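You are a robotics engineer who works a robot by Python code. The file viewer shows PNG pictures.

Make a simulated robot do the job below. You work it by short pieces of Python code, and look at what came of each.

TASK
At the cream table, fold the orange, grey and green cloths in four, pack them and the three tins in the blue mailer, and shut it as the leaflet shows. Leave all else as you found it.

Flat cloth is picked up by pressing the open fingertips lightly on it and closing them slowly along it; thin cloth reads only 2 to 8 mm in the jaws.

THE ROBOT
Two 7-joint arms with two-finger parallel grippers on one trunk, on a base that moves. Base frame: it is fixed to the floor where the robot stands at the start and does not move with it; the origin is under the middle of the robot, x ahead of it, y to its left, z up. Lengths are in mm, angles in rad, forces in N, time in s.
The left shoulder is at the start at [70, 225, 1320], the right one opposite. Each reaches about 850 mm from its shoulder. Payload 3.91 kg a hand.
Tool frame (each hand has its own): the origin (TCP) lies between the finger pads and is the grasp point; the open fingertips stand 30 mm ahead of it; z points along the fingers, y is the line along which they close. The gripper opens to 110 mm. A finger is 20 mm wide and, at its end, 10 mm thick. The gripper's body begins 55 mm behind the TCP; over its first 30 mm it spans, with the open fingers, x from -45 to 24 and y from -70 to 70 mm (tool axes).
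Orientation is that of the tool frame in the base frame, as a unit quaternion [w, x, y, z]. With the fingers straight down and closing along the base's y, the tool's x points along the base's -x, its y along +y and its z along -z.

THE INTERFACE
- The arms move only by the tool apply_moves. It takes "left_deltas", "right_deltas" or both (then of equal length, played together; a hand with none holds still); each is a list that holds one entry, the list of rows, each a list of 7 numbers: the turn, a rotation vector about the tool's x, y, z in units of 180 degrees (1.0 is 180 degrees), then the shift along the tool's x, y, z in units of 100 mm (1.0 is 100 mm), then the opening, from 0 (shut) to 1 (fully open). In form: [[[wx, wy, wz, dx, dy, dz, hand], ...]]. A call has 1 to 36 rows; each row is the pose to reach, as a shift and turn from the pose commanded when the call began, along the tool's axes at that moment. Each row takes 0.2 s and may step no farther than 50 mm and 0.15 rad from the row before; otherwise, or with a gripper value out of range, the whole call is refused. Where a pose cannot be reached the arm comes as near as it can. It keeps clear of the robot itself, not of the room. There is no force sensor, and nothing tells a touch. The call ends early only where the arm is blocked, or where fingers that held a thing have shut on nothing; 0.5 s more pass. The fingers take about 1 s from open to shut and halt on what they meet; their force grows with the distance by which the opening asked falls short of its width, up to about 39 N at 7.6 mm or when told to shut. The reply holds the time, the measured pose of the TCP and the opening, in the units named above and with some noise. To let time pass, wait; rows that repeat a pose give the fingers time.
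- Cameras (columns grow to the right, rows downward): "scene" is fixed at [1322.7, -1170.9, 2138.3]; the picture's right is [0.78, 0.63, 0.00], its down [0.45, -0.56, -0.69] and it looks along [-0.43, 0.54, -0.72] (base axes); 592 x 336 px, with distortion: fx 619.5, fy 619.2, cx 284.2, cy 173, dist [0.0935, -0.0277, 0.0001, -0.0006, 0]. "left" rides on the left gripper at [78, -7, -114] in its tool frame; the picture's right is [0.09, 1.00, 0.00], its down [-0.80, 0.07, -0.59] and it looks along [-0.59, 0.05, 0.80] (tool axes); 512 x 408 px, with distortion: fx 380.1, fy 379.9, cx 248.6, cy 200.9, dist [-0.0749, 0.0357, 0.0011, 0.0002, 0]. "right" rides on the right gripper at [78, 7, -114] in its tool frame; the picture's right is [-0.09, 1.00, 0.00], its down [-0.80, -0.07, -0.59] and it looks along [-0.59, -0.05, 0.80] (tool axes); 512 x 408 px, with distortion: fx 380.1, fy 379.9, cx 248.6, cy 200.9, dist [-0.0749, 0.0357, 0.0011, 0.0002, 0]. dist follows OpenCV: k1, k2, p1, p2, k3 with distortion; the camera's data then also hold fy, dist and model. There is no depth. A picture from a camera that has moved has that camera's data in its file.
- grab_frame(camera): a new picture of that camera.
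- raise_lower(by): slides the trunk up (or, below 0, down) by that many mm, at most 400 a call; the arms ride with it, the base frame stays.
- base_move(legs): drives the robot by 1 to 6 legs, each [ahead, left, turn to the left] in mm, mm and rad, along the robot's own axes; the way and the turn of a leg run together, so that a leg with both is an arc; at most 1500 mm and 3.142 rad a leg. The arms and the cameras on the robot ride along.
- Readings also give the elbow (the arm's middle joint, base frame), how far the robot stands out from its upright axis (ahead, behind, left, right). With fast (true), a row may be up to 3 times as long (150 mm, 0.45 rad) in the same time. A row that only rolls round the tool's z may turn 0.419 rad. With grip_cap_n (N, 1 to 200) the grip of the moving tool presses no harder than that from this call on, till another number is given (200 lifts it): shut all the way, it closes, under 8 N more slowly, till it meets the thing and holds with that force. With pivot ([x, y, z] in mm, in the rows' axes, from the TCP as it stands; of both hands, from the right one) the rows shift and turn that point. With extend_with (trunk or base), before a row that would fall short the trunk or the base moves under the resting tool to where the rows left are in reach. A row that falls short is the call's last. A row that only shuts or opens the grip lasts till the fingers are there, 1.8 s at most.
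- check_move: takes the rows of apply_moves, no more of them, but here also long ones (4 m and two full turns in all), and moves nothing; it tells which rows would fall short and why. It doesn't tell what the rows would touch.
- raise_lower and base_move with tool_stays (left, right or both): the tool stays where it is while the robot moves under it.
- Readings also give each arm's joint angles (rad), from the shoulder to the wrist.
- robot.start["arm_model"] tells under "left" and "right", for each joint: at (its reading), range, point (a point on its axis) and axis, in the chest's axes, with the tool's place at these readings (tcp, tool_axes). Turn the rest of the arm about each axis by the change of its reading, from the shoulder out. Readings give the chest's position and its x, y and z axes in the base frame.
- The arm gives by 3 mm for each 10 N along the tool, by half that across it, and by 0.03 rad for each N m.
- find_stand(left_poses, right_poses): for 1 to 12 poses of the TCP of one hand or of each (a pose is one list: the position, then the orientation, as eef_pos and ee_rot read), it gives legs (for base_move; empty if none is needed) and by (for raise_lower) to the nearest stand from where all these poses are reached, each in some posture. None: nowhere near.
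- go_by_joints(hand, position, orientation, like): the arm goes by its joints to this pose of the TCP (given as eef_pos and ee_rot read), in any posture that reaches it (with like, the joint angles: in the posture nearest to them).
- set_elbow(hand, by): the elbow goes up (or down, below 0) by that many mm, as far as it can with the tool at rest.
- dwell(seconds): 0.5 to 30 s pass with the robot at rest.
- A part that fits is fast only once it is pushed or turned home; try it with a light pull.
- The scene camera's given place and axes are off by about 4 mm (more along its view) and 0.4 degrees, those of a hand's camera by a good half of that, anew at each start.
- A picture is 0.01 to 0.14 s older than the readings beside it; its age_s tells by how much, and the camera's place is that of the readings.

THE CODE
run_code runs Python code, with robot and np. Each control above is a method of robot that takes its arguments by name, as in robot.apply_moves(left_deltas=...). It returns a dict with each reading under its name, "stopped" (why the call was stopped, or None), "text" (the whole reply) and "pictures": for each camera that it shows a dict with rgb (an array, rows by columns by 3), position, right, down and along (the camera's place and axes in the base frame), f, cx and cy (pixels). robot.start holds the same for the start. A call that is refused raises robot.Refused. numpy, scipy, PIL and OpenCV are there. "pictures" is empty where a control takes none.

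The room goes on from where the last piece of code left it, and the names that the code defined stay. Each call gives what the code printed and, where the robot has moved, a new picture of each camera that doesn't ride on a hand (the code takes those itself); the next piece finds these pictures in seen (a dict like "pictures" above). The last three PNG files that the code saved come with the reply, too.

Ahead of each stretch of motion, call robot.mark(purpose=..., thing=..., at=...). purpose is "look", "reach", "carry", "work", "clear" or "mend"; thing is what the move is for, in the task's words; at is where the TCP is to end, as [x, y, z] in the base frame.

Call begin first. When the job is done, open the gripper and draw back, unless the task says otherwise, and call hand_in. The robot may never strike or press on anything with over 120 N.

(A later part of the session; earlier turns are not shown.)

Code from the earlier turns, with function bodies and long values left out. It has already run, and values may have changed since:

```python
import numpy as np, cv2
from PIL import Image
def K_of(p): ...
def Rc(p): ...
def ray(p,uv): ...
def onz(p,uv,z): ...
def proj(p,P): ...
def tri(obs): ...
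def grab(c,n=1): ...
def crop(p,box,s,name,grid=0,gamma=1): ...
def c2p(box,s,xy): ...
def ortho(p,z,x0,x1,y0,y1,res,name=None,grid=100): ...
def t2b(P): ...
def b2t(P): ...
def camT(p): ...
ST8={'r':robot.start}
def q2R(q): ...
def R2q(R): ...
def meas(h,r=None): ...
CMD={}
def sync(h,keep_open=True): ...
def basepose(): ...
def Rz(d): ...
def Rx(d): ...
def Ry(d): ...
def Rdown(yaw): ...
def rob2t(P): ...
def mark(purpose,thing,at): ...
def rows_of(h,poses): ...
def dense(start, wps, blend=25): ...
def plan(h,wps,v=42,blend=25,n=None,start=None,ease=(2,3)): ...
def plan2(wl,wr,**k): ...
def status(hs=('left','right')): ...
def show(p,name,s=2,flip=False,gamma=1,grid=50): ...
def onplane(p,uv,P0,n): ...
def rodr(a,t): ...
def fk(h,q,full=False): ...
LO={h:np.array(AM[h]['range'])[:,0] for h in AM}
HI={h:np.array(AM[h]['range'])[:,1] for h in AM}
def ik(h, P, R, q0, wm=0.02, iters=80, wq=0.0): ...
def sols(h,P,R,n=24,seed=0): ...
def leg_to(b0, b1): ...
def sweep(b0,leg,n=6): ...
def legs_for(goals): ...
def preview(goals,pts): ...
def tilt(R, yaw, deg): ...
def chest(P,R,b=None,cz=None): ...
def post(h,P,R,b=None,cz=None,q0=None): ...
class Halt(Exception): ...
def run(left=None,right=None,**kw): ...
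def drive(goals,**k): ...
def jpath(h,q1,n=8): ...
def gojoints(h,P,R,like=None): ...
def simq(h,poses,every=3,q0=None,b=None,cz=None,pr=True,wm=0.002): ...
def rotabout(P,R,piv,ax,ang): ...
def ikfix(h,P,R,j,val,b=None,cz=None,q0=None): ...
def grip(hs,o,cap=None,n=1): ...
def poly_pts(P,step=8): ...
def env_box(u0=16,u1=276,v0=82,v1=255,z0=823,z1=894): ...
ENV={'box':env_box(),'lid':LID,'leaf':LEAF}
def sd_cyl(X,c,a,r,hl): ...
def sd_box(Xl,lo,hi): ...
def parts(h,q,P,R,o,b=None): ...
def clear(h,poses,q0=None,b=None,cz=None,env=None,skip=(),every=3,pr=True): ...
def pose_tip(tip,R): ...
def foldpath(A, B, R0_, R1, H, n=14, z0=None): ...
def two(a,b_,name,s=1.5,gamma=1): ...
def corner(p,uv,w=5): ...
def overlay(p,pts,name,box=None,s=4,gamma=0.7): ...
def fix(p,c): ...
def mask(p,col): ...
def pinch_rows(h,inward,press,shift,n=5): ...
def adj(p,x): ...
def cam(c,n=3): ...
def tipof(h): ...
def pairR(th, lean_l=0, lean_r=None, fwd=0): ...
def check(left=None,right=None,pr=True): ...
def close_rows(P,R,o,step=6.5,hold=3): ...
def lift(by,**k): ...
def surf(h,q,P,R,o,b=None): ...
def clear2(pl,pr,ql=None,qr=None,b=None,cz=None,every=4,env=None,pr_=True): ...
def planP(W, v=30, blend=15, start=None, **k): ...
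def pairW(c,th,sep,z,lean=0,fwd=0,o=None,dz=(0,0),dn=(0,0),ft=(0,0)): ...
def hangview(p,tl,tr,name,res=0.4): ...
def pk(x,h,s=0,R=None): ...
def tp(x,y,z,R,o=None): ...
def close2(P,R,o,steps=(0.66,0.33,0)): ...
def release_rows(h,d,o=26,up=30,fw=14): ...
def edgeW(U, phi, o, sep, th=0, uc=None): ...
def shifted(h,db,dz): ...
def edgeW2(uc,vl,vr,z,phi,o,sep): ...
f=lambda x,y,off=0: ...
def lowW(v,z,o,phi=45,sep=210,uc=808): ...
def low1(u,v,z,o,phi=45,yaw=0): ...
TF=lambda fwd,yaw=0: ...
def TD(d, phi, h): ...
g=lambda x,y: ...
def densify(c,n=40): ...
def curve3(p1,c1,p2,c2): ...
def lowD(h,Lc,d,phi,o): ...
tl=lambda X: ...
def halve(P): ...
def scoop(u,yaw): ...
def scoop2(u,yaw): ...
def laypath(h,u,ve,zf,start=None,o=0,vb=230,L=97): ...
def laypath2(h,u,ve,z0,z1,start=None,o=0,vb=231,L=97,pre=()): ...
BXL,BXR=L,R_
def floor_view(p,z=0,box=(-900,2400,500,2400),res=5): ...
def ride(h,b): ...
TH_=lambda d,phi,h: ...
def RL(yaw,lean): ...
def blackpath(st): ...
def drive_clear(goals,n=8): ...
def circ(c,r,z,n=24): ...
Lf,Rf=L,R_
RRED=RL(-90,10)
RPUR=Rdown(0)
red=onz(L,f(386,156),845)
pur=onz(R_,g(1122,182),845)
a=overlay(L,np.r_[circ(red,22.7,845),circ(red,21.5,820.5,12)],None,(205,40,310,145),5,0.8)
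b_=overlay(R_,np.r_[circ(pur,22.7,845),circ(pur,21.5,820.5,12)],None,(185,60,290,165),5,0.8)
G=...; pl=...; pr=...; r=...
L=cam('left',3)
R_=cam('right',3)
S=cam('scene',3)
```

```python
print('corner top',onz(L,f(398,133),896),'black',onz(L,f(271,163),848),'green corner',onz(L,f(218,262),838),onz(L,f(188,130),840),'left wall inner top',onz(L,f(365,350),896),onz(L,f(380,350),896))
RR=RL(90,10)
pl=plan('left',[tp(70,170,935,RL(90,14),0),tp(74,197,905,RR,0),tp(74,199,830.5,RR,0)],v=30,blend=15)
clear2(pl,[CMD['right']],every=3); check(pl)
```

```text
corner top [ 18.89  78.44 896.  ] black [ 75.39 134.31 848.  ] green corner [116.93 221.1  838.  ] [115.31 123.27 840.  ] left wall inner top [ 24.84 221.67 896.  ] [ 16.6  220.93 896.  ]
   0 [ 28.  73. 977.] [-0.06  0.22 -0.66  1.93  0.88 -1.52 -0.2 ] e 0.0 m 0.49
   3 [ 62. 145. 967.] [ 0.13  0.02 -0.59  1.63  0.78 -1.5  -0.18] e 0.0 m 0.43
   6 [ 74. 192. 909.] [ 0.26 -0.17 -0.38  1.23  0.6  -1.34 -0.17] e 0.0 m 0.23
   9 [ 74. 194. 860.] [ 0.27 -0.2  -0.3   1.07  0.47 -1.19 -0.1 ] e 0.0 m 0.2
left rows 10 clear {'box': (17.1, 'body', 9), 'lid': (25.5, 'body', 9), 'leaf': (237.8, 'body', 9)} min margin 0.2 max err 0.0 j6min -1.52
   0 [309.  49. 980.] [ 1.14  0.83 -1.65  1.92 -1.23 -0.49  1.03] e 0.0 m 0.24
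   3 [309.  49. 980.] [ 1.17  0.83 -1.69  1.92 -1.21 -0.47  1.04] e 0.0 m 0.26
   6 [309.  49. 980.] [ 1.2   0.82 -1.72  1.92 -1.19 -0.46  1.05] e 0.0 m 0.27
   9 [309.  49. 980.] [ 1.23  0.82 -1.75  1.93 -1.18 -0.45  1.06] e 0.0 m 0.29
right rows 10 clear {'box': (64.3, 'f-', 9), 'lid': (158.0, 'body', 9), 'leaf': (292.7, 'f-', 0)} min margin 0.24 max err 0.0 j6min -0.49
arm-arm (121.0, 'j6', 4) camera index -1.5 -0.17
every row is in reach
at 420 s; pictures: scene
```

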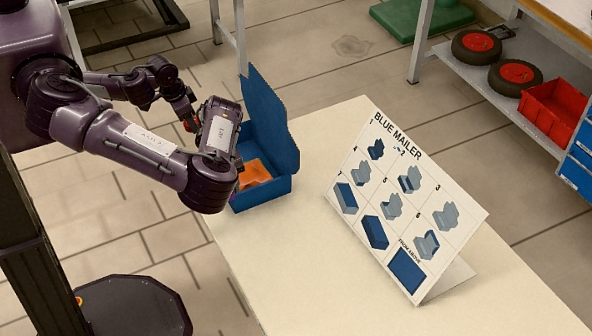

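```python
pl=plan('left',[tp(72,170,935,RL(90,14),0),tp(76,196,905,RR,0),tp(76,198,830.3,RR,0)],v=30,blend=15)
mark('carry','red tin',pl[-1][0])
if check(pl):
    run(pl); L=cam('left',2); show(L,'l.png',1.5,gamma=0.7)
def lidview(p,v=253.5,box=(-80,380,860,1160),res=0.5):
    xs=np.arange(box[0],box[1],res); zs=np.arange(box[3],box[2],-res); X,Z=np.meshgrid(xs,zs)
    P=np.c_[X.ravel(),np.full(X.size,v),Z.ravel()]; Xc=(P-p['position'])@Rc(p).T; uv=proj(p,P); bad=(Xc[:,2]<1)|(np.hypot(Xc[:,0],Xc[:,1])>1.1*Xc[:,2]); uv[bad]=-100
    a=cv2.remap(p['rgb'],uv[:,0].reshape(X.shape).astype(np.float32),uv[:,1].reshape(X.shape).astype(np.float32),cv2.INTER_CUBIC); a=(255*(a/255.)**0.7).astype(np.uint8)
    for x in range(box[0],box[1],20):
        c=int((x-box[0])/res); a[::5,c]=(0,255,255); cv2.putText(a,str(x),(c+2,12),0,0.35,(255,0,0),1)
    for z in range(box[2]+20,box[3],20):
        r=int((box[3]-z)/res); a[r,::5]=(0,255,255); cv2.putText(a,str(z),(2,r-2),0,0.35,(255,0,0),1)
    return a
Image.fromarray(np.vstack([lidview(S),np.maximum(lidview(BXL)*(np.arange(920)<460)[None,:,None],lidview(BXR)*(np.arange(920)>=460)[None,:,None]).astype(np.uint8)])).save('lid.png')
```

```text
every row is in reach
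left pos [ 75.83 192.75 859.8 ] err [-0.17 -0.04 -0.04] rot err [ 0.1 -0.2 -0.1] open 45.5 elbow [ -39.24 -174.4  1126.  ] q [0.244, -0.136, -0.351, 1.134, 0.311, -1.227, 0.082]
t 422.7 base [ 134.43 -339.11] 88.99 chest z 1408.8 stopped None
at 423 s; pictures: scene, l.png, lid.png
```

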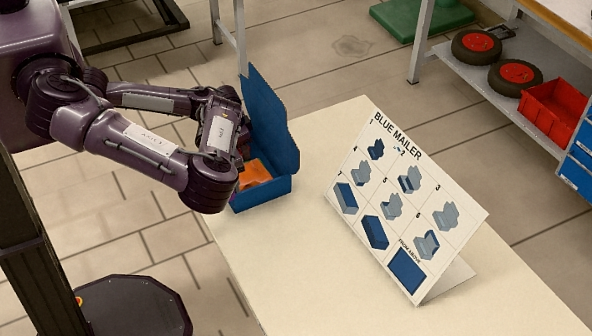

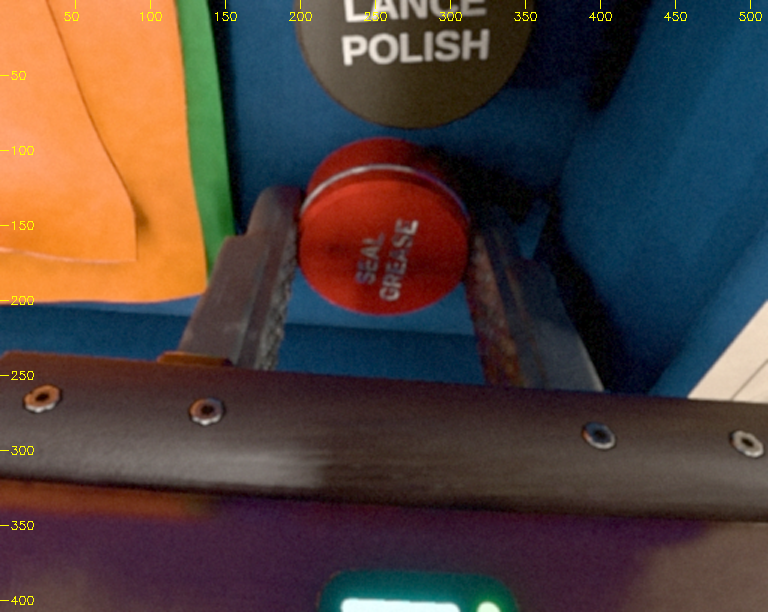

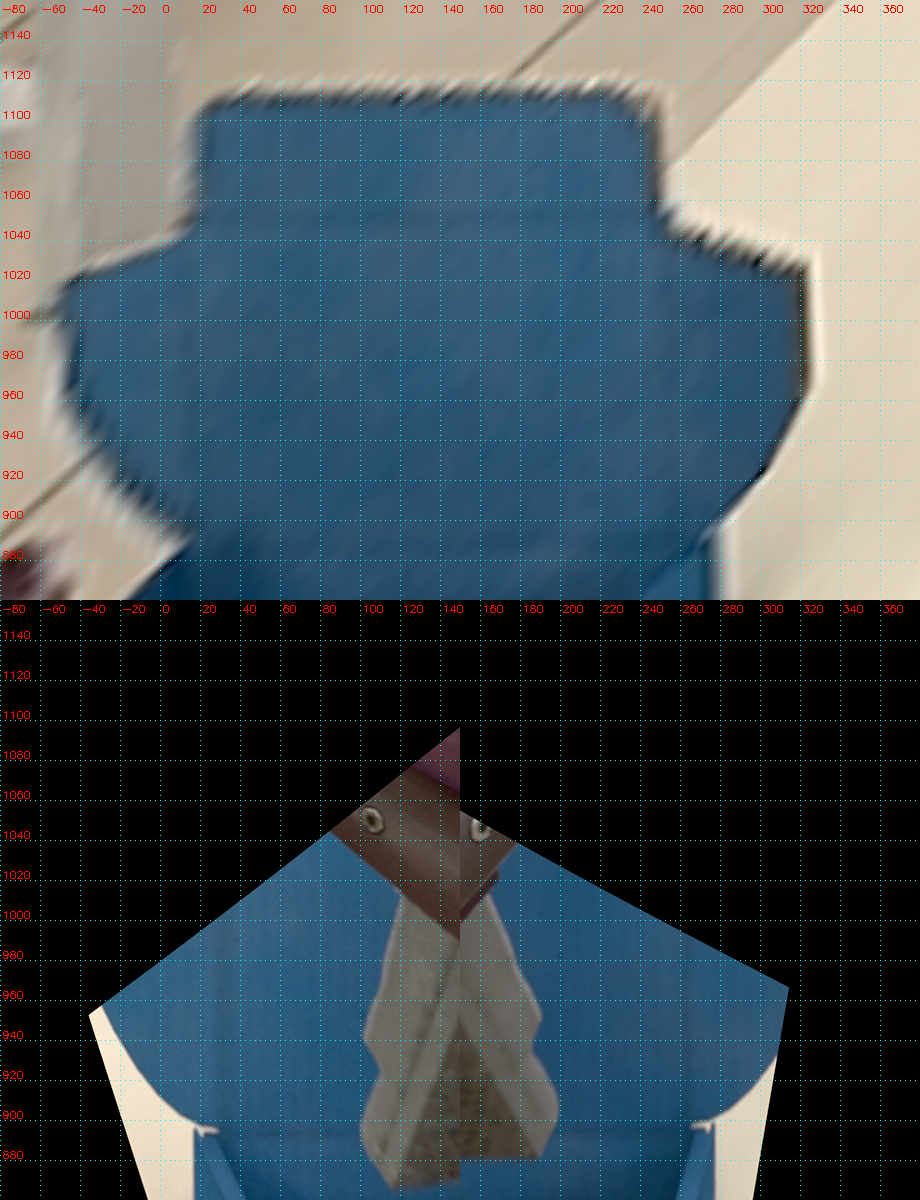

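```python
HV,HZ=253.0,895.0     # lid hinge
CZ=1062.0; CV=250.0   # front crease
def front_pose(phi,u=175,depth=24,o=0,Lf=61):
    r=Lf-depth; return tp(u,CV-r*np.sin(np.radians(phi)),CZ+r*np.cos(np.radians(phi)),TF(phi,180),o)
def dust_pose(h,al,gam=0,lam=28,a=118,d=48,o=0,back=0,uc=None,lat=0):
    sg=1 if h=='left' else -1; uc=(28 if h=='left' else 264) if uc is None else uc
    yaw=al if h=='left' else 180-al; R=RL(yaw,lam); e=Rz(yaw)@[1,0,0]
    tip=np.array([uc,CV+1.5,HZ+a])-e*d-R[:,2]*back+lat*(Rz(yaw)@[0,1,0])*sg
    M=Rx(gam); piv=np.array([0,HV,HZ]); tip=piv+M@(tip-piv); return (pose_tip(tip,M@R),M@R,o)
E2={'box':ENV['box'],'leaf':ENV['leaf']}
pp=plan('right',[tp(175,150,935,TF(3,180),0),tp(168,180,905,Rdown(180),0),tp(168,182,848,Rdown(180),0)],v=32,blend=15)
q=clear('right',pp,every=5)
for p0 in (0,15,30):
    print('phi0',p0)
    W=[tp(172,170,930,TF(5,180),56),tp(175,150,1050,TF(30,180),50),tp(175,200,1135,TF(p0+5,180),36),front_pose(p0,o=30)]+[front_pose(a) for a in range(p0+10,101,10)]
    P_=plan('right',W,start=pp[-1],blend=5); clear('right',P_,q0=q,env=E2,every=4)
```

```text
0 [300.  56. 979.] [ 1.15  0.79 -1.65  1.88 -1.24 -0.48  1.04] e 0.0 m 0.23
   5 [185. 141. 966.] [ 1.24  0.29 -1.7   1.34 -1.24 -0.3   1.01] e 0.0 m 0.22
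   10 [168. 182. 878.] [ 1.13 -0.02 -1.83  0.7  -1.08 -0.1   0.73] e 0.0 m 0.38
right rows 11 clear {'box': (44.3, 'body', 10), 'lid': (2.9, 'j5', 10), 'leaf': (187.8, 'body', 10)} min margin 0.21 max err 0.0 j6min -0.48
phi0 0
   0 [169. 179. 894.] [ 1.16  0.04 -1.81  0.84 -1.1  -0.15  0.79] e 0.0 m 0.37
   4 [ 174.  146. 1038.] [ 1.39  0.37 -1.76  1.7  -1.22 -0.56  1.26] e 0.0 m 0.24
   8 [ 175.  192. 1157.] [ 1.68  0.27 -1.7   1.43 -1.44  0.01  1.14] e 0.0 m 0.03
   12 [ 175.  230. 1126.] [ 1.7   0.26 -1.86  1.43 -1.21 -0.11  1.16] e 0.0 m 0.26
   16 [ 175.  200. 1107.] [ 1.67  0.31 -2.04  1.83 -1.02 -0.85  1.43] e 0.0 m 0.45
   20 [ 175.  184. 1075.] [ 1.52  0.12 -2.34  1.76 -0.76 -1.55  1.53] e 0.0 m 0.22
   24 [ 175.  184. 1050.] [ 1.33 -0.06 -2.52  1.45 -0.72 -1.88  1.67] e 0.0 m 0.05
right rows 25 clear {'box': (50.7, 'f-', 1), 'leaf': (195.9, 'body', 0)} min margin 0.03 max err 0.0 j6min -1.88
phi0 15
   0 [169. 179. 894.] [ 1.16  0.05 -1.81  0.84 -1.1  -0.15  0.79] e 0.0 m 0.37
   4 [ 174.  145. 1041.] [ 1.39  0.37 -1.76  1.71 -1.23 -0.57  1.27] e 0.0 m 0.24
   8 [ 175.  212. 1145.] [ 1.65  0.31 -1.71  1.51 -1.34 -0.19  1.18] e 0.0 m 0.13
   12 [ 175.  205. 1112.] [ 1.62  0.36 -1.91  1.78 -1.09 -0.73  1.34] e 0.0 m 0.38
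   16 [ 175.  186. 1081.] [ 1.56  0.19 -2.29  1.82 -0.71 -1.45  1.41] e 0.0 m 0.27
   20 [ 175.  183. 1056.] [ 1.4  -0.03 -2.51  1.55 -0.65 -1.81  1.58] e 0.0 m 0.06
right rows 21 clear {'box': (50.6, 'f-', 1), 'leaf': (196.1, 'body', 0)} min margin 0.06 max err 0.0 j6min -1.81
phi0 30
   0 [169. 179. 894.] [ 1.16  0.04 -1.81  0.84 -1.1  -0.15  0.79] e 0.0 m 0.37
   4 [ 174.  146. 1037.] [ 1.39  0.37 -1.76  1.69 -1.22 -0.56  1.26] e 0.0 m 0.24
   8 [ 175.  199. 1140.] [ 1.62  0.38 -1.75  1.75 -1.27 -0.53  1.31] e 0.0 m 0.2
   12 [ 175.  195. 1099.] [ 1.54  0.36 -2.    1.86 -0.94 -1.11  1.31] e 0.0 m 0.53
   16 [ 175.  183. 1066.] [ 1.49  0.04 -2.46  1.68 -0.57 -1.68  1.46] e 0.0 m 0.1
   19 [ 175.  184. 1050.] [ 1.35 -0.07 -2.56  1.47 -0.61 -1.87  1.59] e 0.0 m 0.01
right rows 20 clear {'box': (50.8, 'f-', 1), 'leaf': (195.8, 'body', 0)} min margin 0.01 max err 0.0 j6min -1.87
at 423 s; pictures: none, as the robot has not moved
```

```python
QD={'right':np.array([0.037,0.344,-0.66,2.021,-0.284,-1.51,-0.56]),'left':np.array(ST8['r']['left_joint angles'])}
def front_pose(phi,u=175,depth=24,o=0,Lf=61,h='right'):
    r=Lf-depth; return tp(u,CV-r*np.sin(np.radians(phi)),CZ+r*np.cos(np.radians(phi)),TF(phi,180 if h=='right' else 0),o)
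for h,u in (('right',200),('left',95)):
  y=180 if h=='right' else 0
  for p0 in (15,30):
    print(h,'phi0',p0)
    W=[tp(u,150,1050,TF(30,y),50),tp(u,200,1135,TF(p0+5,y),36),front_pose(p0,u,o=30,h=h)]+[front_pose(a,u,h=h) for a in range(p0+10,101,10)]
    P_=plan(h,W,start=tp(u,150,950,TF(15,y),50),blend=5); clear(h,P_,q0=QD[h],env=E2,every=4)
for h in ('left','right'):
    y=180 if h=='right' else 0; print(h,'dust')
    W=[dust_pose(h,0,back=55,o=36),dust_pose(h,0,o=36)]+[dust_pose(h,a) for a in range(15,94,13)]+[dust_pose(h,93,gam=g_) for g_ in (15,30,45,52)]
    P_=plan(h,W,start=tp(-60 if h=='left' else 350,150,1040,TF(15,y),50),blend=5); clear(h,P_,q0=QD[h],env=E2,every=4)
```

```text
right phi0 15
   0 [200. 141. 995.] [ 0.12  0.1  -0.46  1.74 -0.35 -1.53 -0.77] e 0.0 m 0.47
   4 [ 200.  173. 1136.] [ 0.27 -0.04 -0.37  1.91 -0.33 -1.81 -0.89] e 0.0 m 0.2
   8 [ 200.  217. 1120.] [ 0.34  0.05 -0.44  1.79 -0.27 -1.62 -0.87] e 0.0 m 0.39
   12 [ 200.  192. 1096.] [ 0.95  0.66 -1.68  1.94  0.49 -1.24 -0.39] e 0.0 m 0.57
   16 [ 200.  183. 1064.] [ 1.58  0.   -2.57  1.74  0.01 -1.7   1.12] e 94.6 m 0.0
   18 [ 200.  183. 1056.] [ 1.44 -0.   -2.57  1.6  -0.57 -1.81  1.58] e 7.8 m 0.0
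right rows 19 clear {'box': (68.7, 'f+', 0), 'leaf': (227.3, 'f-', 6)} min margin 0.0 max err 200.7 j6min -1.9
right phi0 30
   0 [200. 141. 995.] [ 0.12  0.1  -0.47  1.75 -0.35 -1.53 -0.77] e 0.0 m 0.47
   4 [ 200.  172. 1141.] [ 0.26  0.15 -0.5   2.01 -0.32 -1.65 -0.74] e 0.0 m 0.36
   8 [ 200.  200. 1107.] [ 0.51  0.54 -0.98  1.95 -0.06 -1.31 -0.45] e 0.0 m 0.57
   12 [ 200.  184. 1075.] [ 1.53  0.05 -2.57  1.73  1.4  -1.55 -0.15] e 170.1 m 0.0
   16 [ 200.  184. 1050.] [ 1.36 -0.02 -2.57  1.5  -0.68 -1.89  1.68] e 2.7 m 0.0
right rows 17 clear {'box': (69.0, 'f+', 0), 'leaf': (229.1, 'f-', 0)} min margin 0.0 max err 170.1 j6min -1.89
left phi0 15
   0 [ 95. 141. 995.] [ 0.15  0.11 -0.54  1.73 -0.26 -1.55 -0.74] e 0.0 m 0.46
   4 [  95.  173. 1136.] [ 0.3  -0.01 -0.46  1.89 -0.25 -1.82 -0.86] e 0.0 m 0.19
   8 [  95.  217. 1120.] [ 0.38  0.07 -0.52  1.78 -0.2  -1.63 -0.84] e 0.0 m 0.38
   12 [  95.  192. 1096.] [ 1.04  0.61 -1.76  1.92  0.41 -1.32 -0.24] e 0.0 m 0.59
   16 [  95.  183. 1064.] [ 1.53  0.01 -2.57  1.71  0.01 -1.72  1.05] e 46.2 m 0.0
   18 [  95.  183. 1056.] [ 1.43 -0.01 -2.57  1.59 -0.39 -1.81  1.39] e 4.8 m 0.0
left rows 19 clear {'box': (68.7, 'f-', 0), 'leaf': (291.5, 'f+', 6)} min margin 0.0 max err 83.1 j6min -1.9
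left phi0 30
   0 [ 95. 141. 995.] [ 0.15  0.11 -0.54  1.73 -0.26 -1.55 -0.74] e 0.0 m 0.46
   4 [  95.  172. 1141.] [ 0.31  0.18 -0.6   1.98 -0.23 -1.67 -0.7 ] e 0.0 m 0.34
   8 [  95.  200. 1107.] [ 0.58  0.52 -1.07  1.92 -0.02 -1.36 -0.4 ] e 0.0 m 0.59
   12 [  95.  184. 1075.] [ 1.56  0.11 -2.57  1.79  0.69 -1.58  0.39] e 64.5 m 0.0
   16 [  95.  184. 1050.] [ 1.36 -0.04 -2.57  1.49 -0.52 -1.89  1.52] e 1.9 m 0.0
left rows 17 clear {'box': (69.0, 'f-', 0), 'leaf': (294.4, 'f+', 0)} min margin 0.0 max err 64.5 j6min -1.89
left dust
   0 [ -60.  153. 1071.] [ 0.1  -0.17  0.14  1.94 -0.47 -1.82 -1.26] e 0.0 m 0.19
   4 [ -57.  252. 1082.] [ 0.65 -0.29  0.58  1.33 -0.22 -1.96 -1.65] e 0.0 m 0.04
   8 [ -29.  228. 1039.] [ 0.4  -0.38  0.45  1.55 -0.07 -1.73 -1.42] e 0.0 m 0.02
   12 [  -9.  202. 1039.] [ 0.11 -0.33  0.11  1.79  0.21 -1.51 -0.97] e 0.0 m 0.07
   16 [  22.  190. 1039.] [ 0.1   0.02 -0.43  1.81  0.7  -1.4  -0.35] e 0.0 m 0.42
   20 [  31.  139. 1002.] [-0.21  0.17 -0.61  1.92  0.72 -0.75 -0.03] e 0.0 m 0.57
   24 [ 31. 102. 940.] [-0.31  0.21 -0.71  1.57  0.77  0.08  0.26] e 0.0 m 0.61
   25 [ 31. 100. 934.] [-0.31  0.2  -0.71  1.52  0.78  0.15  0.28] e 0.0 m 0.6
left rows 26 clear {'box': (24.5, 'f+', 25), 'leaf': (339.8, 'f-', 17)} min margin 0.01 max err 0.0 j6min -1.96
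right dust
   0 [ 350.  153. 1071.] [ 0.13 -0.19  0.19  1.91 -0.48 -1.81 -1.32] e 0.0 m 0.19
   4 [ 349.  252. 1082.] [ 0.69 -0.26  0.6   1.27 -0.23 -1.96 -1.67] e 0.0 m 0.04
   8 [ 321.  228. 1039.] [ 0.44 -0.36  0.49  1.5  -0.09 -1.75 -1.45] e 0.0 m 0.04
   12 [ 301.  202. 1039.] [ 0.15 -0.35  0.18  1.77  0.17 -1.53 -1.02] e 0.0 m 0.05
   16 [ 270.  190. 1039.] [ 0.08 -0.03 -0.35  1.81  0.64 -1.39 -0.42] e 0.0 m 0.37
   20 [ 261.  139. 1002.] [-0.3   0.05 -0.44  1.94  0.54 -0.71 -0.11] e 0.0 m 0.46
   24 [261. 102. 940.] [-0.41  0.13 -0.51  1.62  0.53  0.15  0.15] e 0.0 m 0.53
   25 [261. 100. 934.] [-0.4   0.12 -0.51  1.57  0.55  0.22  0.18] e 0.0 m 0.53
right rows 26 clear {'box': (24.5, 'f-', 25), 'leaf': (136.1, 'f-', 5)} min margin 0.01 max err 0.0 j6min -1.96
at 423 s; pictures: none, as the robot has not moved
```

```python
import inspect
status()
```

```text
left pos [ 75.83 192.75 859.8 ] err [-0.17 -0.04 -0.04] rot err [ 0.1 -0.2 -0.1] open 45.5 elbow [ -39.24 -174.4  1126.  ] q [0.244, -0.136, -0.351, 1.134, 0.311, -1.227, 0.082]
right pos [309.11  49.08 980.  ] err [-0.18 -0.08  0.1 ] rot err [0. 0. 0.] open 46.3 elbow [ 571.62  -76.93 1315.  ] q [1.133, 0.824, -1.634, 1.941, -1.25, -0.508, 1.058]
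t 422.7 base [ 134.43 -339.11] 88.99 chest z 1408.8 stopped None
at 423 s; pictures: none, as the robot has not moved
```

```python
pl=cam('left'); pr=cam('right'); ps=cam('scene')
two(pl,pr,'a.png',gamma=0.8)
show(ps,'b.png',s=2.5)
print(CMD['left'][0],tipof('left'),CMD['left'][2],CMD['right'][0],CMD['right'][2])
```

```text
[ 76.   192.79 859.84] [ 76.  198.  830.3] 0.0 [309.3   49.16 979.9 ] 0.0
at 423 s; pictures: a.png, b.png
```

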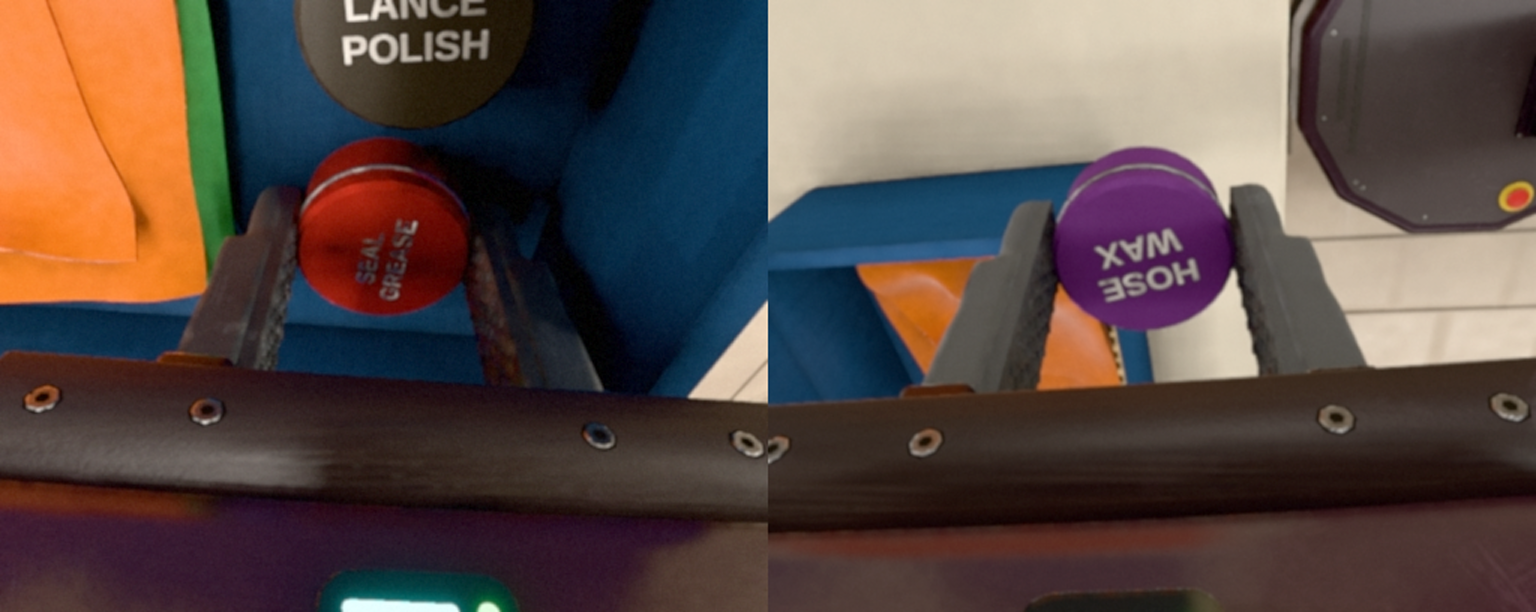

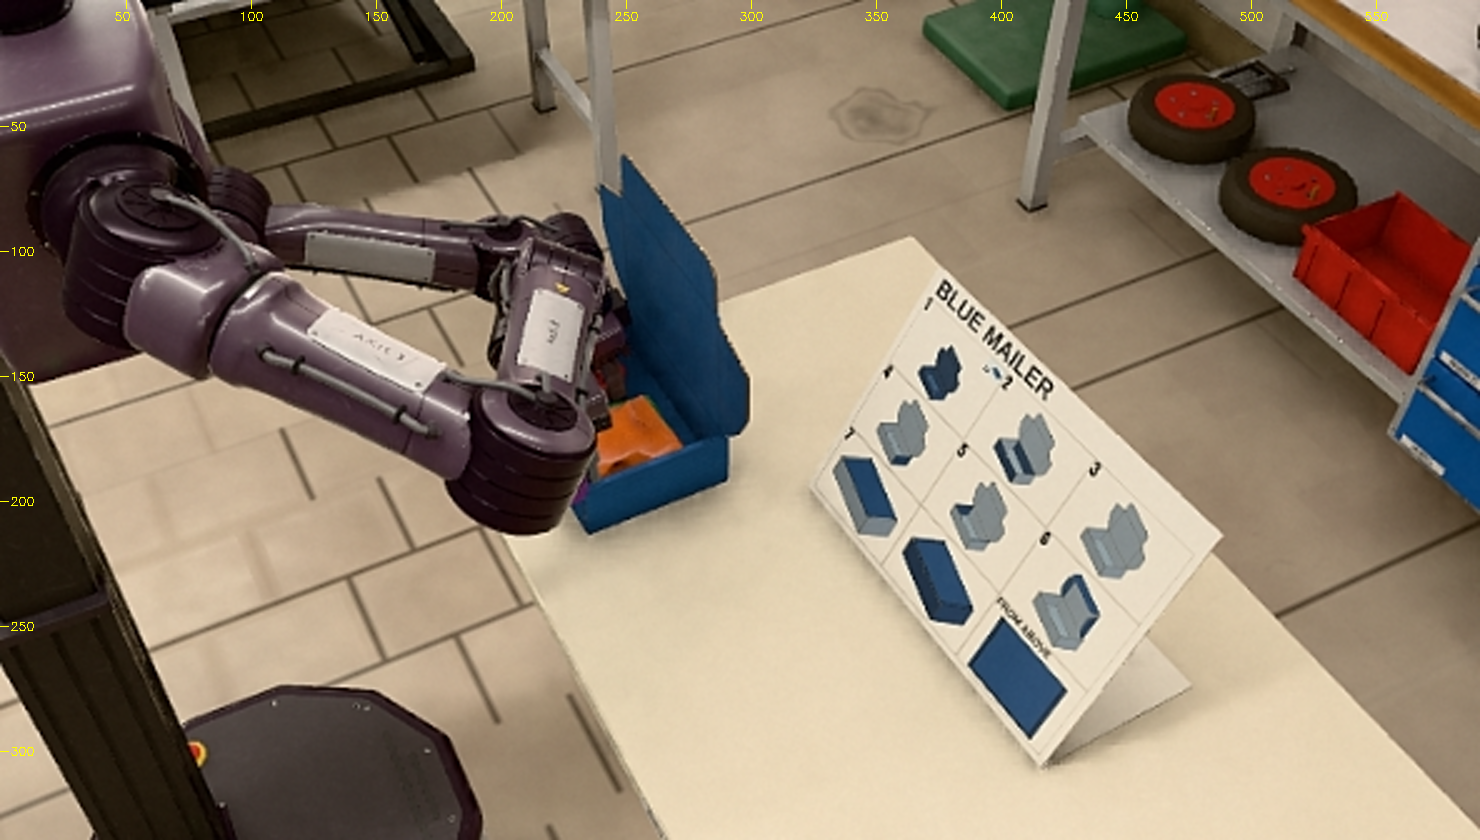

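```python
R0=CMD['left'][1]
stL=[CMD['left'][0],R0,54]
wl=[tp(76,198,925,R0,54), tp(40,165,1000,RL(60,14),50), tp(-70,170,1050,RL(0,28),40)]
pL=plan('left',wl,start=stL,blend=30)
print(len(pL))
R1=CMD['right'][1]
n0=5
pR=[(CMD['right'][0],R1,0)]*n0+plan('right',[tp(215,125,945,Rdown(180),0)],n=len(pL)-n0)
clear2(pL,pR,every=3)
check(pL,pR)
```

```text
16
   0 [ 76. 193. 876.] [ 0.26 -0.13 -0.37  1.15  0.32 -1.27  0.1 ] e 0.0 m 0.27
   3 [ 65. 183. 976.] [ 0.21 -0.04 -0.41  1.53  0.29 -1.56 -0.01] e 0.0 m 0.36
   6 [  33.  160. 1029.] [ 0.08 -0.1  -0.2   1.8   0.07 -1.67 -0.4 ] e 0.0 m 0.3
   9 [ -13.  163. 1048.] [ 0.13 -0.32  0.17  1.83 -0.1  -1.78 -0.99] e 0.0 m 0.08
   12 [ -58.  168. 1066.] [ 0.32 -0.39  0.47  1.76 -0.14 -1.97 -1.55] e 0.0 m 0.01
   15 [ -84.  170. 1076.] [ 0.42 -0.33  0.54  1.68 -0.07 -2.01 -1.86] e 40.2 m 0.0
left rows 16 clear {'box': (20.0, 'f+', 0), 'lid': (26.4, 'body', 0), 'leaf': (239.8, 'f-', 0)} min margin 0.0 max err 40.2 j6min -2.01
   0 [309.  49. 980.] [ 1.14  0.83 -1.65  1.92 -1.23 -0.49  1.03] e 0.0 m 0.24
   3 [309.  49. 980.] [ 1.17  0.82 -1.69  1.92 -1.21 -0.47  1.04] e 0.0 m 0.26
   6 [297.  59. 979.] [ 1.21  0.76 -1.72  1.87 -1.21 -0.44  1.06] e 0.0 m 0.25
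   9 [265.  85. 978.] [ 1.26  0.61 -1.74  1.72 -1.23 -0.35  1.07] e 0.0 m 0.24
   12 [233. 110. 976.] [ 1.3   0.46 -1.77  1.56 -1.23 -0.25  1.06] e 0.0 m 0.23
   15 [215. 125. 975.] [ 1.33  0.37 -1.81  1.45 -1.22 -0.18  1.06] e 0.0 m 0.25
right rows 16 clear {'box': (52.5, 'f+', 10), 'lid': (75.4, 'j6', 15), 'leaf': (245.5, 'f-', 15)} min margin 0.23 max err 0.0 j6min -0.49
arm-arm (139.9, 'body', 1) camera index -1.69 -0.17
left hand would fall short: row 14, 15, 16 (row 14: the arm would meet the robot's body; short by 15.0 mm and 0.122 rad; another posture of the arm reaches the last pose; with extend_with the robot looks for a place from which the rows are in reach)
at 423 s; pictures: scene
```

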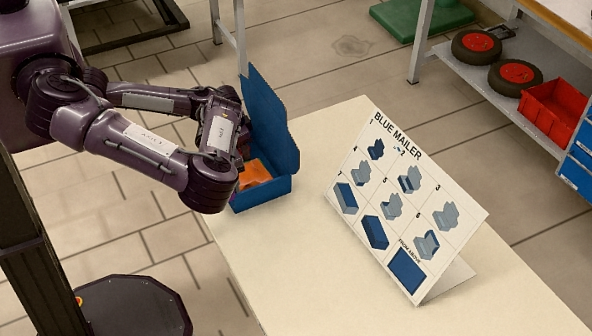

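```python
import time
def dpath(h,lam,a=118,d=48,alm=93,gm=52):
    P=[dust_pose(h,0,lam=lam,a=a,d=d,back=b_,o=30) for b_ in (45,20)]
    P+=[dust_pose(h,al,lam=lam,a=a,d=d) for al in np.linspace(0,alm,8)]
    P+=[dust_pose(h,alm,g_,lam=lam,a=a,d=d) for g_ in np.linspace(0,gm,6)[1:]]
    P+=[dust_pose(h,alm,gm,lam=lam,a=a,d=d,back=45,o=20)]
    return P
def track(h,P,q0,b,cz,wm=0.01):
    q=np.array(q0); out=[]
    for i,(p,R,o) in enumerate(P):
        Pc,Rc_=chest(p,R,b,cz); q,e,m=ik(h,Pc,Rc_,q,wm=wm,iters=60 if i==0 else 22); out.append((q,e,m))
    return out
seedsL={'down':QD['left'],'up':np.array([1.13,0.82,-1.63,1.94,-1.25,-0.51,1.06])}
print(LO['left'],HI['left'],LO['right'],HI['right'])
t0=time.time()
for bv in (-420,-340,-280):
  for cz in (1310,1409,1440):
    for lam in (15,28,42):
        s=f'bv {bv} cz {cz} lam {lam}: '
        for nm,q0 in (('down',QD['right']),('up',seedsL['up'])):
            o=track('right',dpath('right',lam),q0,(146,bv,90),cz)
            s+=f' {nm}: m {min(x[2] for x in o):.2f} e {max(x[1] for x in o):.0f} j3 {o[0][0][2]:.1f}->{o[-1][0][2]:.1f} |'
        print(s)
print(time.time()-t0)
```

```text
[-1.15 -0.4  -2.57  0.03 -1.47 -2.01 -3.  ] [2.97 2.57 2.57 2.51 1.47 2.01 3.  ] [-1.15 -0.4  -2.57  0.03 -1.47 -2.01 -3.  ] [2.97 2.57 2.57 2.51 1.47 2.01 3.  ]
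bv -420 cz 1310 lam 15:  down: m 0.06 e 0 j3 0.3->-0.7 | up: m 0.00 e 63 j3 -2.4->-2.6 |
bv -420 cz 1310 lam 28:  down: m 0.06 e 0 j3 0.6->-0.7 | up: m 0.00 e 103 j3 -2.3->-2.6 |
bv -420 cz 1310 lam 42:  down: m 0.00 e 72 j3 0.8->-0.7 | up: m 0.00 e 96 j3 -2.2->-2.6 |
bv -420 cz 1409 lam 15:  down: m 0.24 e 0 j3 0.3->-0.7 | up: m 0.08 e 0 j3 -2.3->-2.4 |
bv -420 cz 1409 lam 28:  down: m 0.12 e 0 j3 0.6->-0.8 | up: m 0.01 e 0 j3 -2.3->-2.0 |
bv -420 cz 1409 lam 42:  down: m 0.00 e 23 j3 0.9->-0.7 | up: m 0.00 e 12 j3 -2.3->-1.7 |
bv -420 cz 1440 lam 15:  down: m 0.26 e 0 j3 0.3->-0.8 | up: m 0.10 e 0 j3 -2.4->-2.3 |
bv -420 cz 1440 lam 28:  down: m 0.15 e 0 j3 0.6->-0.8 | up: m 0.04 e 0 j3 -2.3->-2.1 |
bv -420 cz 1440 lam 42:  down: m 0.00 e 86 j3 0.8->-0.6 | up: m 0.00 e 22 j3 -2.3->-2.0 |
bv -340 cz 1310 lam 15:  down: m 0.00 e 70 j3 0.2->-1.3 | up: m 0.00 e 16 j3 -2.1->-2.5 |
bv -340 cz 1310 lam 28:  down: m 0.00 e 76 j3 0.4->-1.1 | up: m 0.00 e 35 j3 -1.9->-2.6 |
bv -340 cz 1310 lam 42:  down: m 0.00 e 88 j3 0.7->-0.8 | up: m 0.00 e 90 j3 -1.8->-2.6 |
bv -340 cz 1409 lam 15:  down: m 0.08 e 0 j3 0.3->-0.7 | up: m 0.00 e 155 j3 -1.9->-2.6 |
bv -340 cz 1409 lam 28:  down: m 0.04 e 0 j3 0.5->-0.7 | up: m 0.00 e 131 j3 -1.8->-2.6 |
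bv -340 cz 1409 lam 42:  down: m 0.00 e 252 j3 0.8->-0.7 | up: m 0.00 e 207 j3 -1.8->-2.6 |
bv -340 cz 1440 lam 15:  down: m 0.15 e 0 j3 0.3->-0.7 | up: m 0.00 e 57 j3 -1.9->-2.1 |
bv -340 cz 1440 lam 28:  down: m 0.00 e 0 j3 0.6->-0.7 | up: m 0.00 e 291 j3 -1.8->-2.6 |
bv -340 cz 1440 lam 42:  down: m 0.00 e 222 j3 0.9->-0.7 | up: m 0.01 e 0 j3 -1.8->-1.3 |
bv -280 cz 1310 lam 15:  down: m 0.00 e 128 j3 0.1->-2.5 | up: m 0.00 e 43 j3 -2.0->-2.5 |
bv -280 cz 1310 lam 28:  down: m 0.00 e 137 j3 0.4->-2.6 | up: m 0.00 e 57 j3 -1.8->-2.6 |
bv -280 cz 1310 lam 42:  down: m 0.00 e 162 j3 0.7->-2.6 | up: m 0.00 e 162 j3 -1.7->-2.6 |
bv -280 cz 1409 lam 15:  down: m 0.00 e 6 j3 0.2->-0.9 | up: m 0.00 e 74 j3 -1.9->-2.6 |
bv -280 cz 1409 lam 28:  down: m 0.00 e 21 j3 0.4->-0.8 | up: m 0.00 e 86 j3 -1.7->-2.6 |
bv -280 cz 1409 lam 42:  down: m 0.00 e 227 j3 0.7->-0.7 | up: m 0.00 e 137 j3 -1.6->-2.6 |
bv -280 cz 1440 lam 15:  down: m 0.07 e 0 j3 0.2->-0.8 | up: m 0.00 e 106 j3 -1.8->-2.6 |
bv -280 cz 1440 lam 28:  down: m 0.00 e 32 j3 0.5->-0.7 | up: m 0.00 e 109 j3 -1.7->-2.6 |
bv -280 cz 1440 lam 42:  down: m 0.00 e 340 j3 0.8->-0.6 | up: m 0.00 e 225 j3 -1.6->-2.6 |
3.5329813957214355
at 423 s; pictures: none, as the robot has not moved
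```

```python
def fpath(h,ph0=0,ph1=110,u=175,off=0):
    return [front_pose(p,u=u,h=h) for p in np.linspace(ph0,ph1,10)]
for bv in (-420,-460,-500,-540):
  for cz in (1310,1360,1409,1440):
    s=f'bv {bv} cz {cz}: '
    for lam in (5,15,25):
        o=track('right',dpath('right',lam),QD['right'],(146,bv,90),cz)
        s+=f' lam{lam}: m {min(x[2] for x in o):.2f} e {max(x[1] for x in o):.0f} |'
    for hh in ('right',):
        o=track(hh,fpath(hh),QD[hh],(146,bv,90),cz)
        s+=' front '+' '.join(f'{x[2]:.2f}' if x[1]<2 else ' -- ' for x in o)
    print(s)
```

```text
bv -420 cz 1310:  lam5: m 0.06 e 0 | lam15: m 0.06 e 0 | lam25: m 0.06 e 0 | front 0.09 0.12 0.23 0.38 0.57 0.70 0.73 0.23  --  0.02
bv -420 cz 1360:  lam5: m 0.16 e 0 | lam15: m 0.16 e 0 | lam25: m 0.14 e 0 | front 0.12 0.17 0.27 0.44 0.68 0.77 0.68 0.22 0.04 0.01
bv -420 cz 1409:  lam5: m 0.27 e 0 | lam15: m 0.24 e 0 | lam25: m 0.15 e 0 | front 0.14 0.20 0.31 0.50 0.74 0.87 0.62 0.25 0.09 0.04
bv -420 cz 1440:  lam5: m 0.29 e 0 | lam15: m 0.26 e 0 | lam25: m 0.18 e 0 | front 0.15 0.22 0.34 0.54 0.75 0.85 0.59 0.28 0.13 0.00
bv -460 cz 1310:  lam5: m 0.17 e 0 | lam15: m 0.23 e 0 | lam25: m 0.17 e 0 | front  --   --   --   --   --   --   --   --   --   -- 
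bv -460 cz 1360:  lam5: m 0.27 e 0 | lam15: m 0.26 e 0 | lam25: m 0.17 e 0 | front  --   --   --   --   --   --   --   --   --   -- 
bv -460 cz 1409:  lam5: m 0.00 e 8 | lam15: m 0.00 e 1975 | lam25: m 0.09 e 17 | front  --  0.17 0.26 0.40 0.57 0.70 0.71 0.47 0.32 0.14
bv -460 cz 1440:  lam5: m 0.09 e 19 | lam15: m 0.03 e 17 | lam25: m 0.12 e 28 | front  --  0.17 0.27 0.41 0.57 0.67 0.67 0.49 0.34 0.08
bv -500 cz 1310:  lam5: m 0.01 e 28 | lam15: m 0.09 e 32 | lam25: m 0.18 e 36 | front  --   --   --   --   --   --   --   --   --   -- 
bv -500 cz 1360:  lam5: m 0.00 e 36 | lam15: m 0.00 e 1381 | lam25: m 0.17 e 46 | front  --  0.13 0.21 0.33 0.49 0.64 0.70 0.60 0.41 0.20
bv -500 cz 1409:  lam5: m 0.00 e 47 | lam15: m 0.00 e 50 | lam25: m 0.15 e 61 | front  --  0.09 0.20 0.31 0.45 0.56 0.60 0.54 0.38 0.08
bv -500 cz 1440:  lam5: m 0.00 e 56 | lam15: m 0.00 e 1919 | lam25: m 0.00 e 67 | front  --   --   --   --   --   --   --   --   --   -- 
bv -540 cz 1310:  lam5: m 0.00 e 1706 | lam15: m 0.19 e 75 | lam25: m 0.00 e 2010 | front  --   --   --   --   --   --   --   --   --   -- 
bv -540 cz 1360:  lam5: m 0.00 e 1740 | lam15: m 0.01 e 80 | lam25: m 0.19 e 91 | front  --   --  0.16 0.27 0.40 0.53 0.58 0.55 0.41 0.09
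bv -540 cz 1409:  lam5: m 0.00 e 1735 | lam15: m 0.00 e 1859 | lam25: m 0.02 e 100 | front  --   --  0.16 0.27 0.40 0.50 0.53 0.46 0.17  -- 
bv -540 cz 1440:  lam5: m 0.25 e 100 | lam15: m 0.00 e 102 | lam25: m 0.00 e 2030 | front  --   --  0.14 0.27 0.39 0.47 0.48 0.38 0.08  --
at 423 s; pictures: none, as the robot has not moved
```

```python
wl=[tp(76,198,925,R0,54), tp(50,170,985,RL(65,8),45), tp(0,160,1020,RL(20,0),30)]
pL=plan('left',wl,start=stL,blend=30)
print(len(pL))
n0=4
pR=[(CMD['right'][0],R1,0)]*n0+plan('right',[tp(205,135,935,Rdown(180),0)],n=len(pL)-n0)
clear2(pL,pR,every=3)
ok=check(pL,pR)
```

```text
14
   0 [ 76. 193. 875.] [ 0.26 -0.13 -0.37  1.15  0.32 -1.27  0.1 ] e 0.0 m 0.27
   3 [ 68. 185. 972.] [ 0.24 -0.05 -0.42  1.49  0.3  -1.57  0.01] e 0.0 m 0.35
   6 [  44.  166. 1018.] [ 0.19 -0.06 -0.3   1.67  0.12 -1.75 -0.3 ] e 0.0 m 0.26
   9 [  21.  163. 1035.] [ 0.21 -0.08 -0.2   1.69 -0.03 -1.86 -0.62] e 0.0 m 0.15
   12 [   2.  160. 1048.] [ 0.24 -0.08 -0.14  1.7  -0.13 -1.95 -0.89] e 0.0 m 0.06
   13 [  -0.  160. 1050.] [ 0.24 -0.08 -0.14  1.7  -0.13 -1.96 -0.93] e 0.0 m 0.05
left rows 14 clear {'box': (20.0, 'f+', 0), 'lid': (26.4, 'body', 1), 'leaf': (239.7, 'f-', 0)} min margin 0.05 max err 0.0 j6min -1.96
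   0 [309.  49. 980.] [ 1.14  0.83 -1.65  1.92 -1.23 -0.49  1.03] e 0.0 m 0.24
   3 [309.  49. 980.] [ 1.17  0.82 -1.69  1.92 -1.21 -0.47  1.04] e 0.0 m 0.26
   6 [280.  73. 976.] [ 1.22  0.68 -1.71  1.79 -1.22 -0.4   1.06] e 0.0 m 0.24
   9 [241. 106. 970.] [ 1.26  0.5  -1.74  1.58 -1.23 -0.3   1.05] e 0.0 m 0.24
   12 [209. 132. 966.] [ 1.29  0.34 -1.78  1.39 -1.22 -0.2   1.02] e 0.0 m 0.24
   13 [205. 135. 965.] [ 1.3   0.32 -1.79  1.36 -1.22 -0.18  1.02] e 0.0 m 0.25
right rows 14 clear {'box': (47.1, 'f+', 9), 'lid': (61.7, 'j6', 13), 'leaf': (237.4, 'f-', 13)} min margin 0.24 max err 0.0 j6min -0.49
arm-arm (76.0, 'j6', 12) camera index -1.7 -0.17
left hand would fall short: row 6, 7, 8, 9, 10, 11, 12, 13, 14 (row 6: the arm would meet the robot's body; short by 17.0 mm and 0.105 rad; another posture of the arm reaches the last pose; with extend_with the robot looks for a place from which the rows are in reach)
at 423 s; pictures: scene
```

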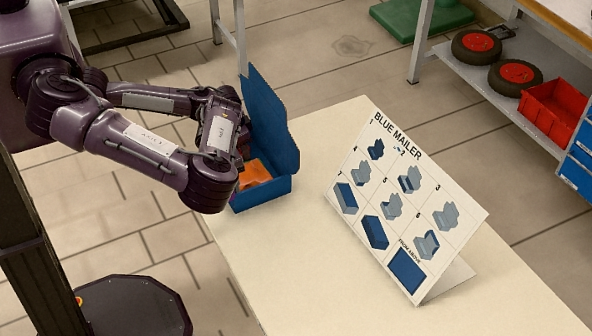

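```python
wl=[tp(76,198,915,R0,54), tp(55,185,975,tilt(Rdown(62),90,24),45), tp(5,175,1030,tilt(Rdown(15),90,26),30)]
pL=plan('left',wl,start=stL,blend=30)
print(len(pL))
n0=4
pR=[(CMD['right'][0],R1,0)]*n0+plan('right',[tp(205,135,935,Rdown(180),0)],n=len(pL)-n0)
clear2(pL,pR,every=3)
ok=check(pL,pR)
```

```text
14
   0 [ 76. 193. 876.] [ 0.26 -0.13 -0.37  1.15  0.32 -1.27  0.1 ] e 0.0 m 0.27
   3 [ 69. 186. 965.] [ 0.21  0.01 -0.5   1.51  0.32 -1.48  0.03] e 0.0 m 0.41
   6 [  52.  172. 1006.] [ 0.13  0.16 -0.54  1.77  0.18 -1.44 -0.15] e 0.0 m 0.56
   9 [  27.  167. 1033.] [ 0.08  0.19 -0.43  1.88 -0.04 -1.49 -0.43] e 0.0 m 0.52
   12 [   7.  162. 1054.] [ 0.04  0.16 -0.31  1.96 -0.22 -1.53 -0.69] e 0.0 m 0.48
   13 [   5.  162. 1057.] [ 0.04  0.15 -0.29  1.97 -0.24 -1.53 -0.73] e 0.0 m 0.47
left rows 14 clear {'box': (20.0, 'f+', 1), 'lid': (26.4, 'body', 1), 'leaf': (239.8, 'f-', 0)} min margin 0.27 max err 0.0 j6min -1.53
   0 [309.  49. 980.] [ 1.14  0.83 -1.65  1.92 -1.23 -0.49  1.03] e 0.0 m 0.24
   3 [309.  49. 980.] [ 1.17  0.82 -1.69  1.92 -1.21 -0.47  1.04] e 0.0 m 0.26
   6 [280.  73. 976.] [ 1.22  0.68 -1.71  1.79 -1.22 -0.4   1.06] e 0.0 m 0.24
   9 [241. 106. 970.] [ 1.26  0.5  -1.74  1.58 -1.23 -0.3   1.05] e 0.0 m 0.24
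   12 [209. 132. 966.] [ 1.29  0.34 -1.78  1.39 -1.22 -0.2   1.02] e 0.0 m 0.24
   13 [205. 135. 965.] [ 1.3   0.32 -1.79  1.36 -1.22 -0.18  1.02] e 0.0 m 0.25
right rows 14 clear {'box': (47.1, 'f+', 9), 'lid': (61.7, 'j6', 13), 'leaf': (237.4, 'f-', 13)} min margin 0.24 max err 0.0 j6min -0.49
arm-arm (77.7, 'j6', 9) camera index -1.48 -0.17
every row is in reach
at 423 s; pictures: scene
```

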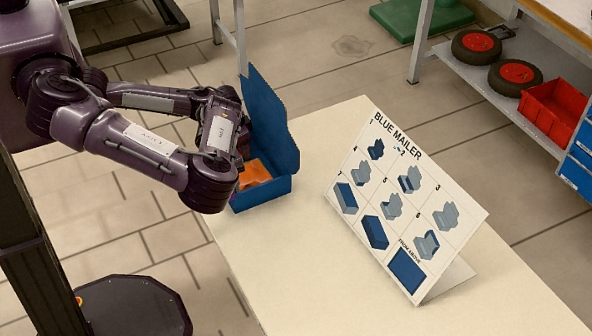

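```python
mark('clear','red tin',pL[-1][0])
grip(['left'],54)
mark('carry','purple tin',pR[-1][0])
run(pL,pR)
pl=cam('left'); pr=cam('right')
two(pl,pr,'a.png',gamma=0.8)
```

```text
left pos [ 76.51 192.94 860.1 ] err [0.51 0.15 0.26] rot err [ 0.1 -0.1 -0.1] open 53.6 elbow [ -39.24 -174.4  1126.  ] q [0.248, -0.136, -0.353, 1.133, 0.312, -1.229, 0.082]
t 423.4 base [ 134.43 -339.11] 88.99 chest z 1408.8 stopped None
left pos [   4.17  161.68 1057.3 ] err [-0.83 -0.17  0.34] rot err [ 0.2 -0.2  0.3] open 29.6 elbow [-129.59 -239.22 1112.  ] q [0.017, 0.157, -0.284, 2.0, -0.223, -1.532, -0.742]
right pos [205.05 135.24 965.5 ] err [0.05 0.24 0.5 ] rot err [ 0.3 -0.3  0.1] open 46.3 elbow [ 447.17   -0.28 1310.  ] q [1.229, 0.339, -1.67, 1.375, -1.295, -0.283, 0.997]
t 427.7 base [ 134.34 -339.15] 88.99 chest z 1408.2 stopped None
at 428 s; pictures: scene, a.png
```

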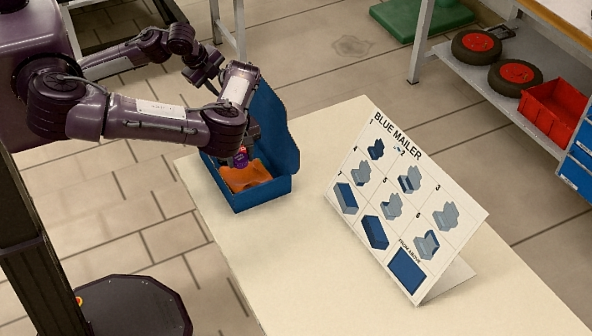

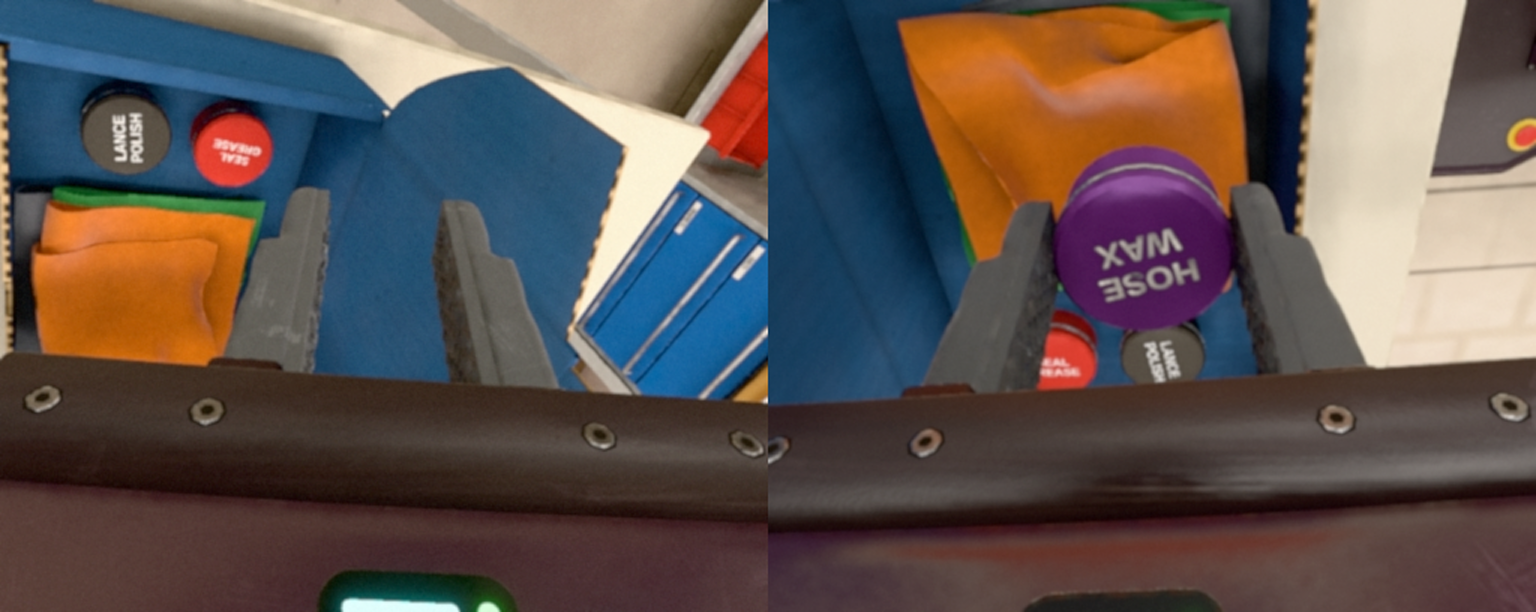

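```python
ps=cam('scene',5)
crop(ps,(185,110,315,225),9,'b.png',grid=10,gamma=0.8)
show(pr,'c.png',s=2.6,gamma=0.8)
show(pl,'a.png',s=2.6,gamma=0.8)
```

```text
at 428 s; pictures: b.png, c.png, a.png
```

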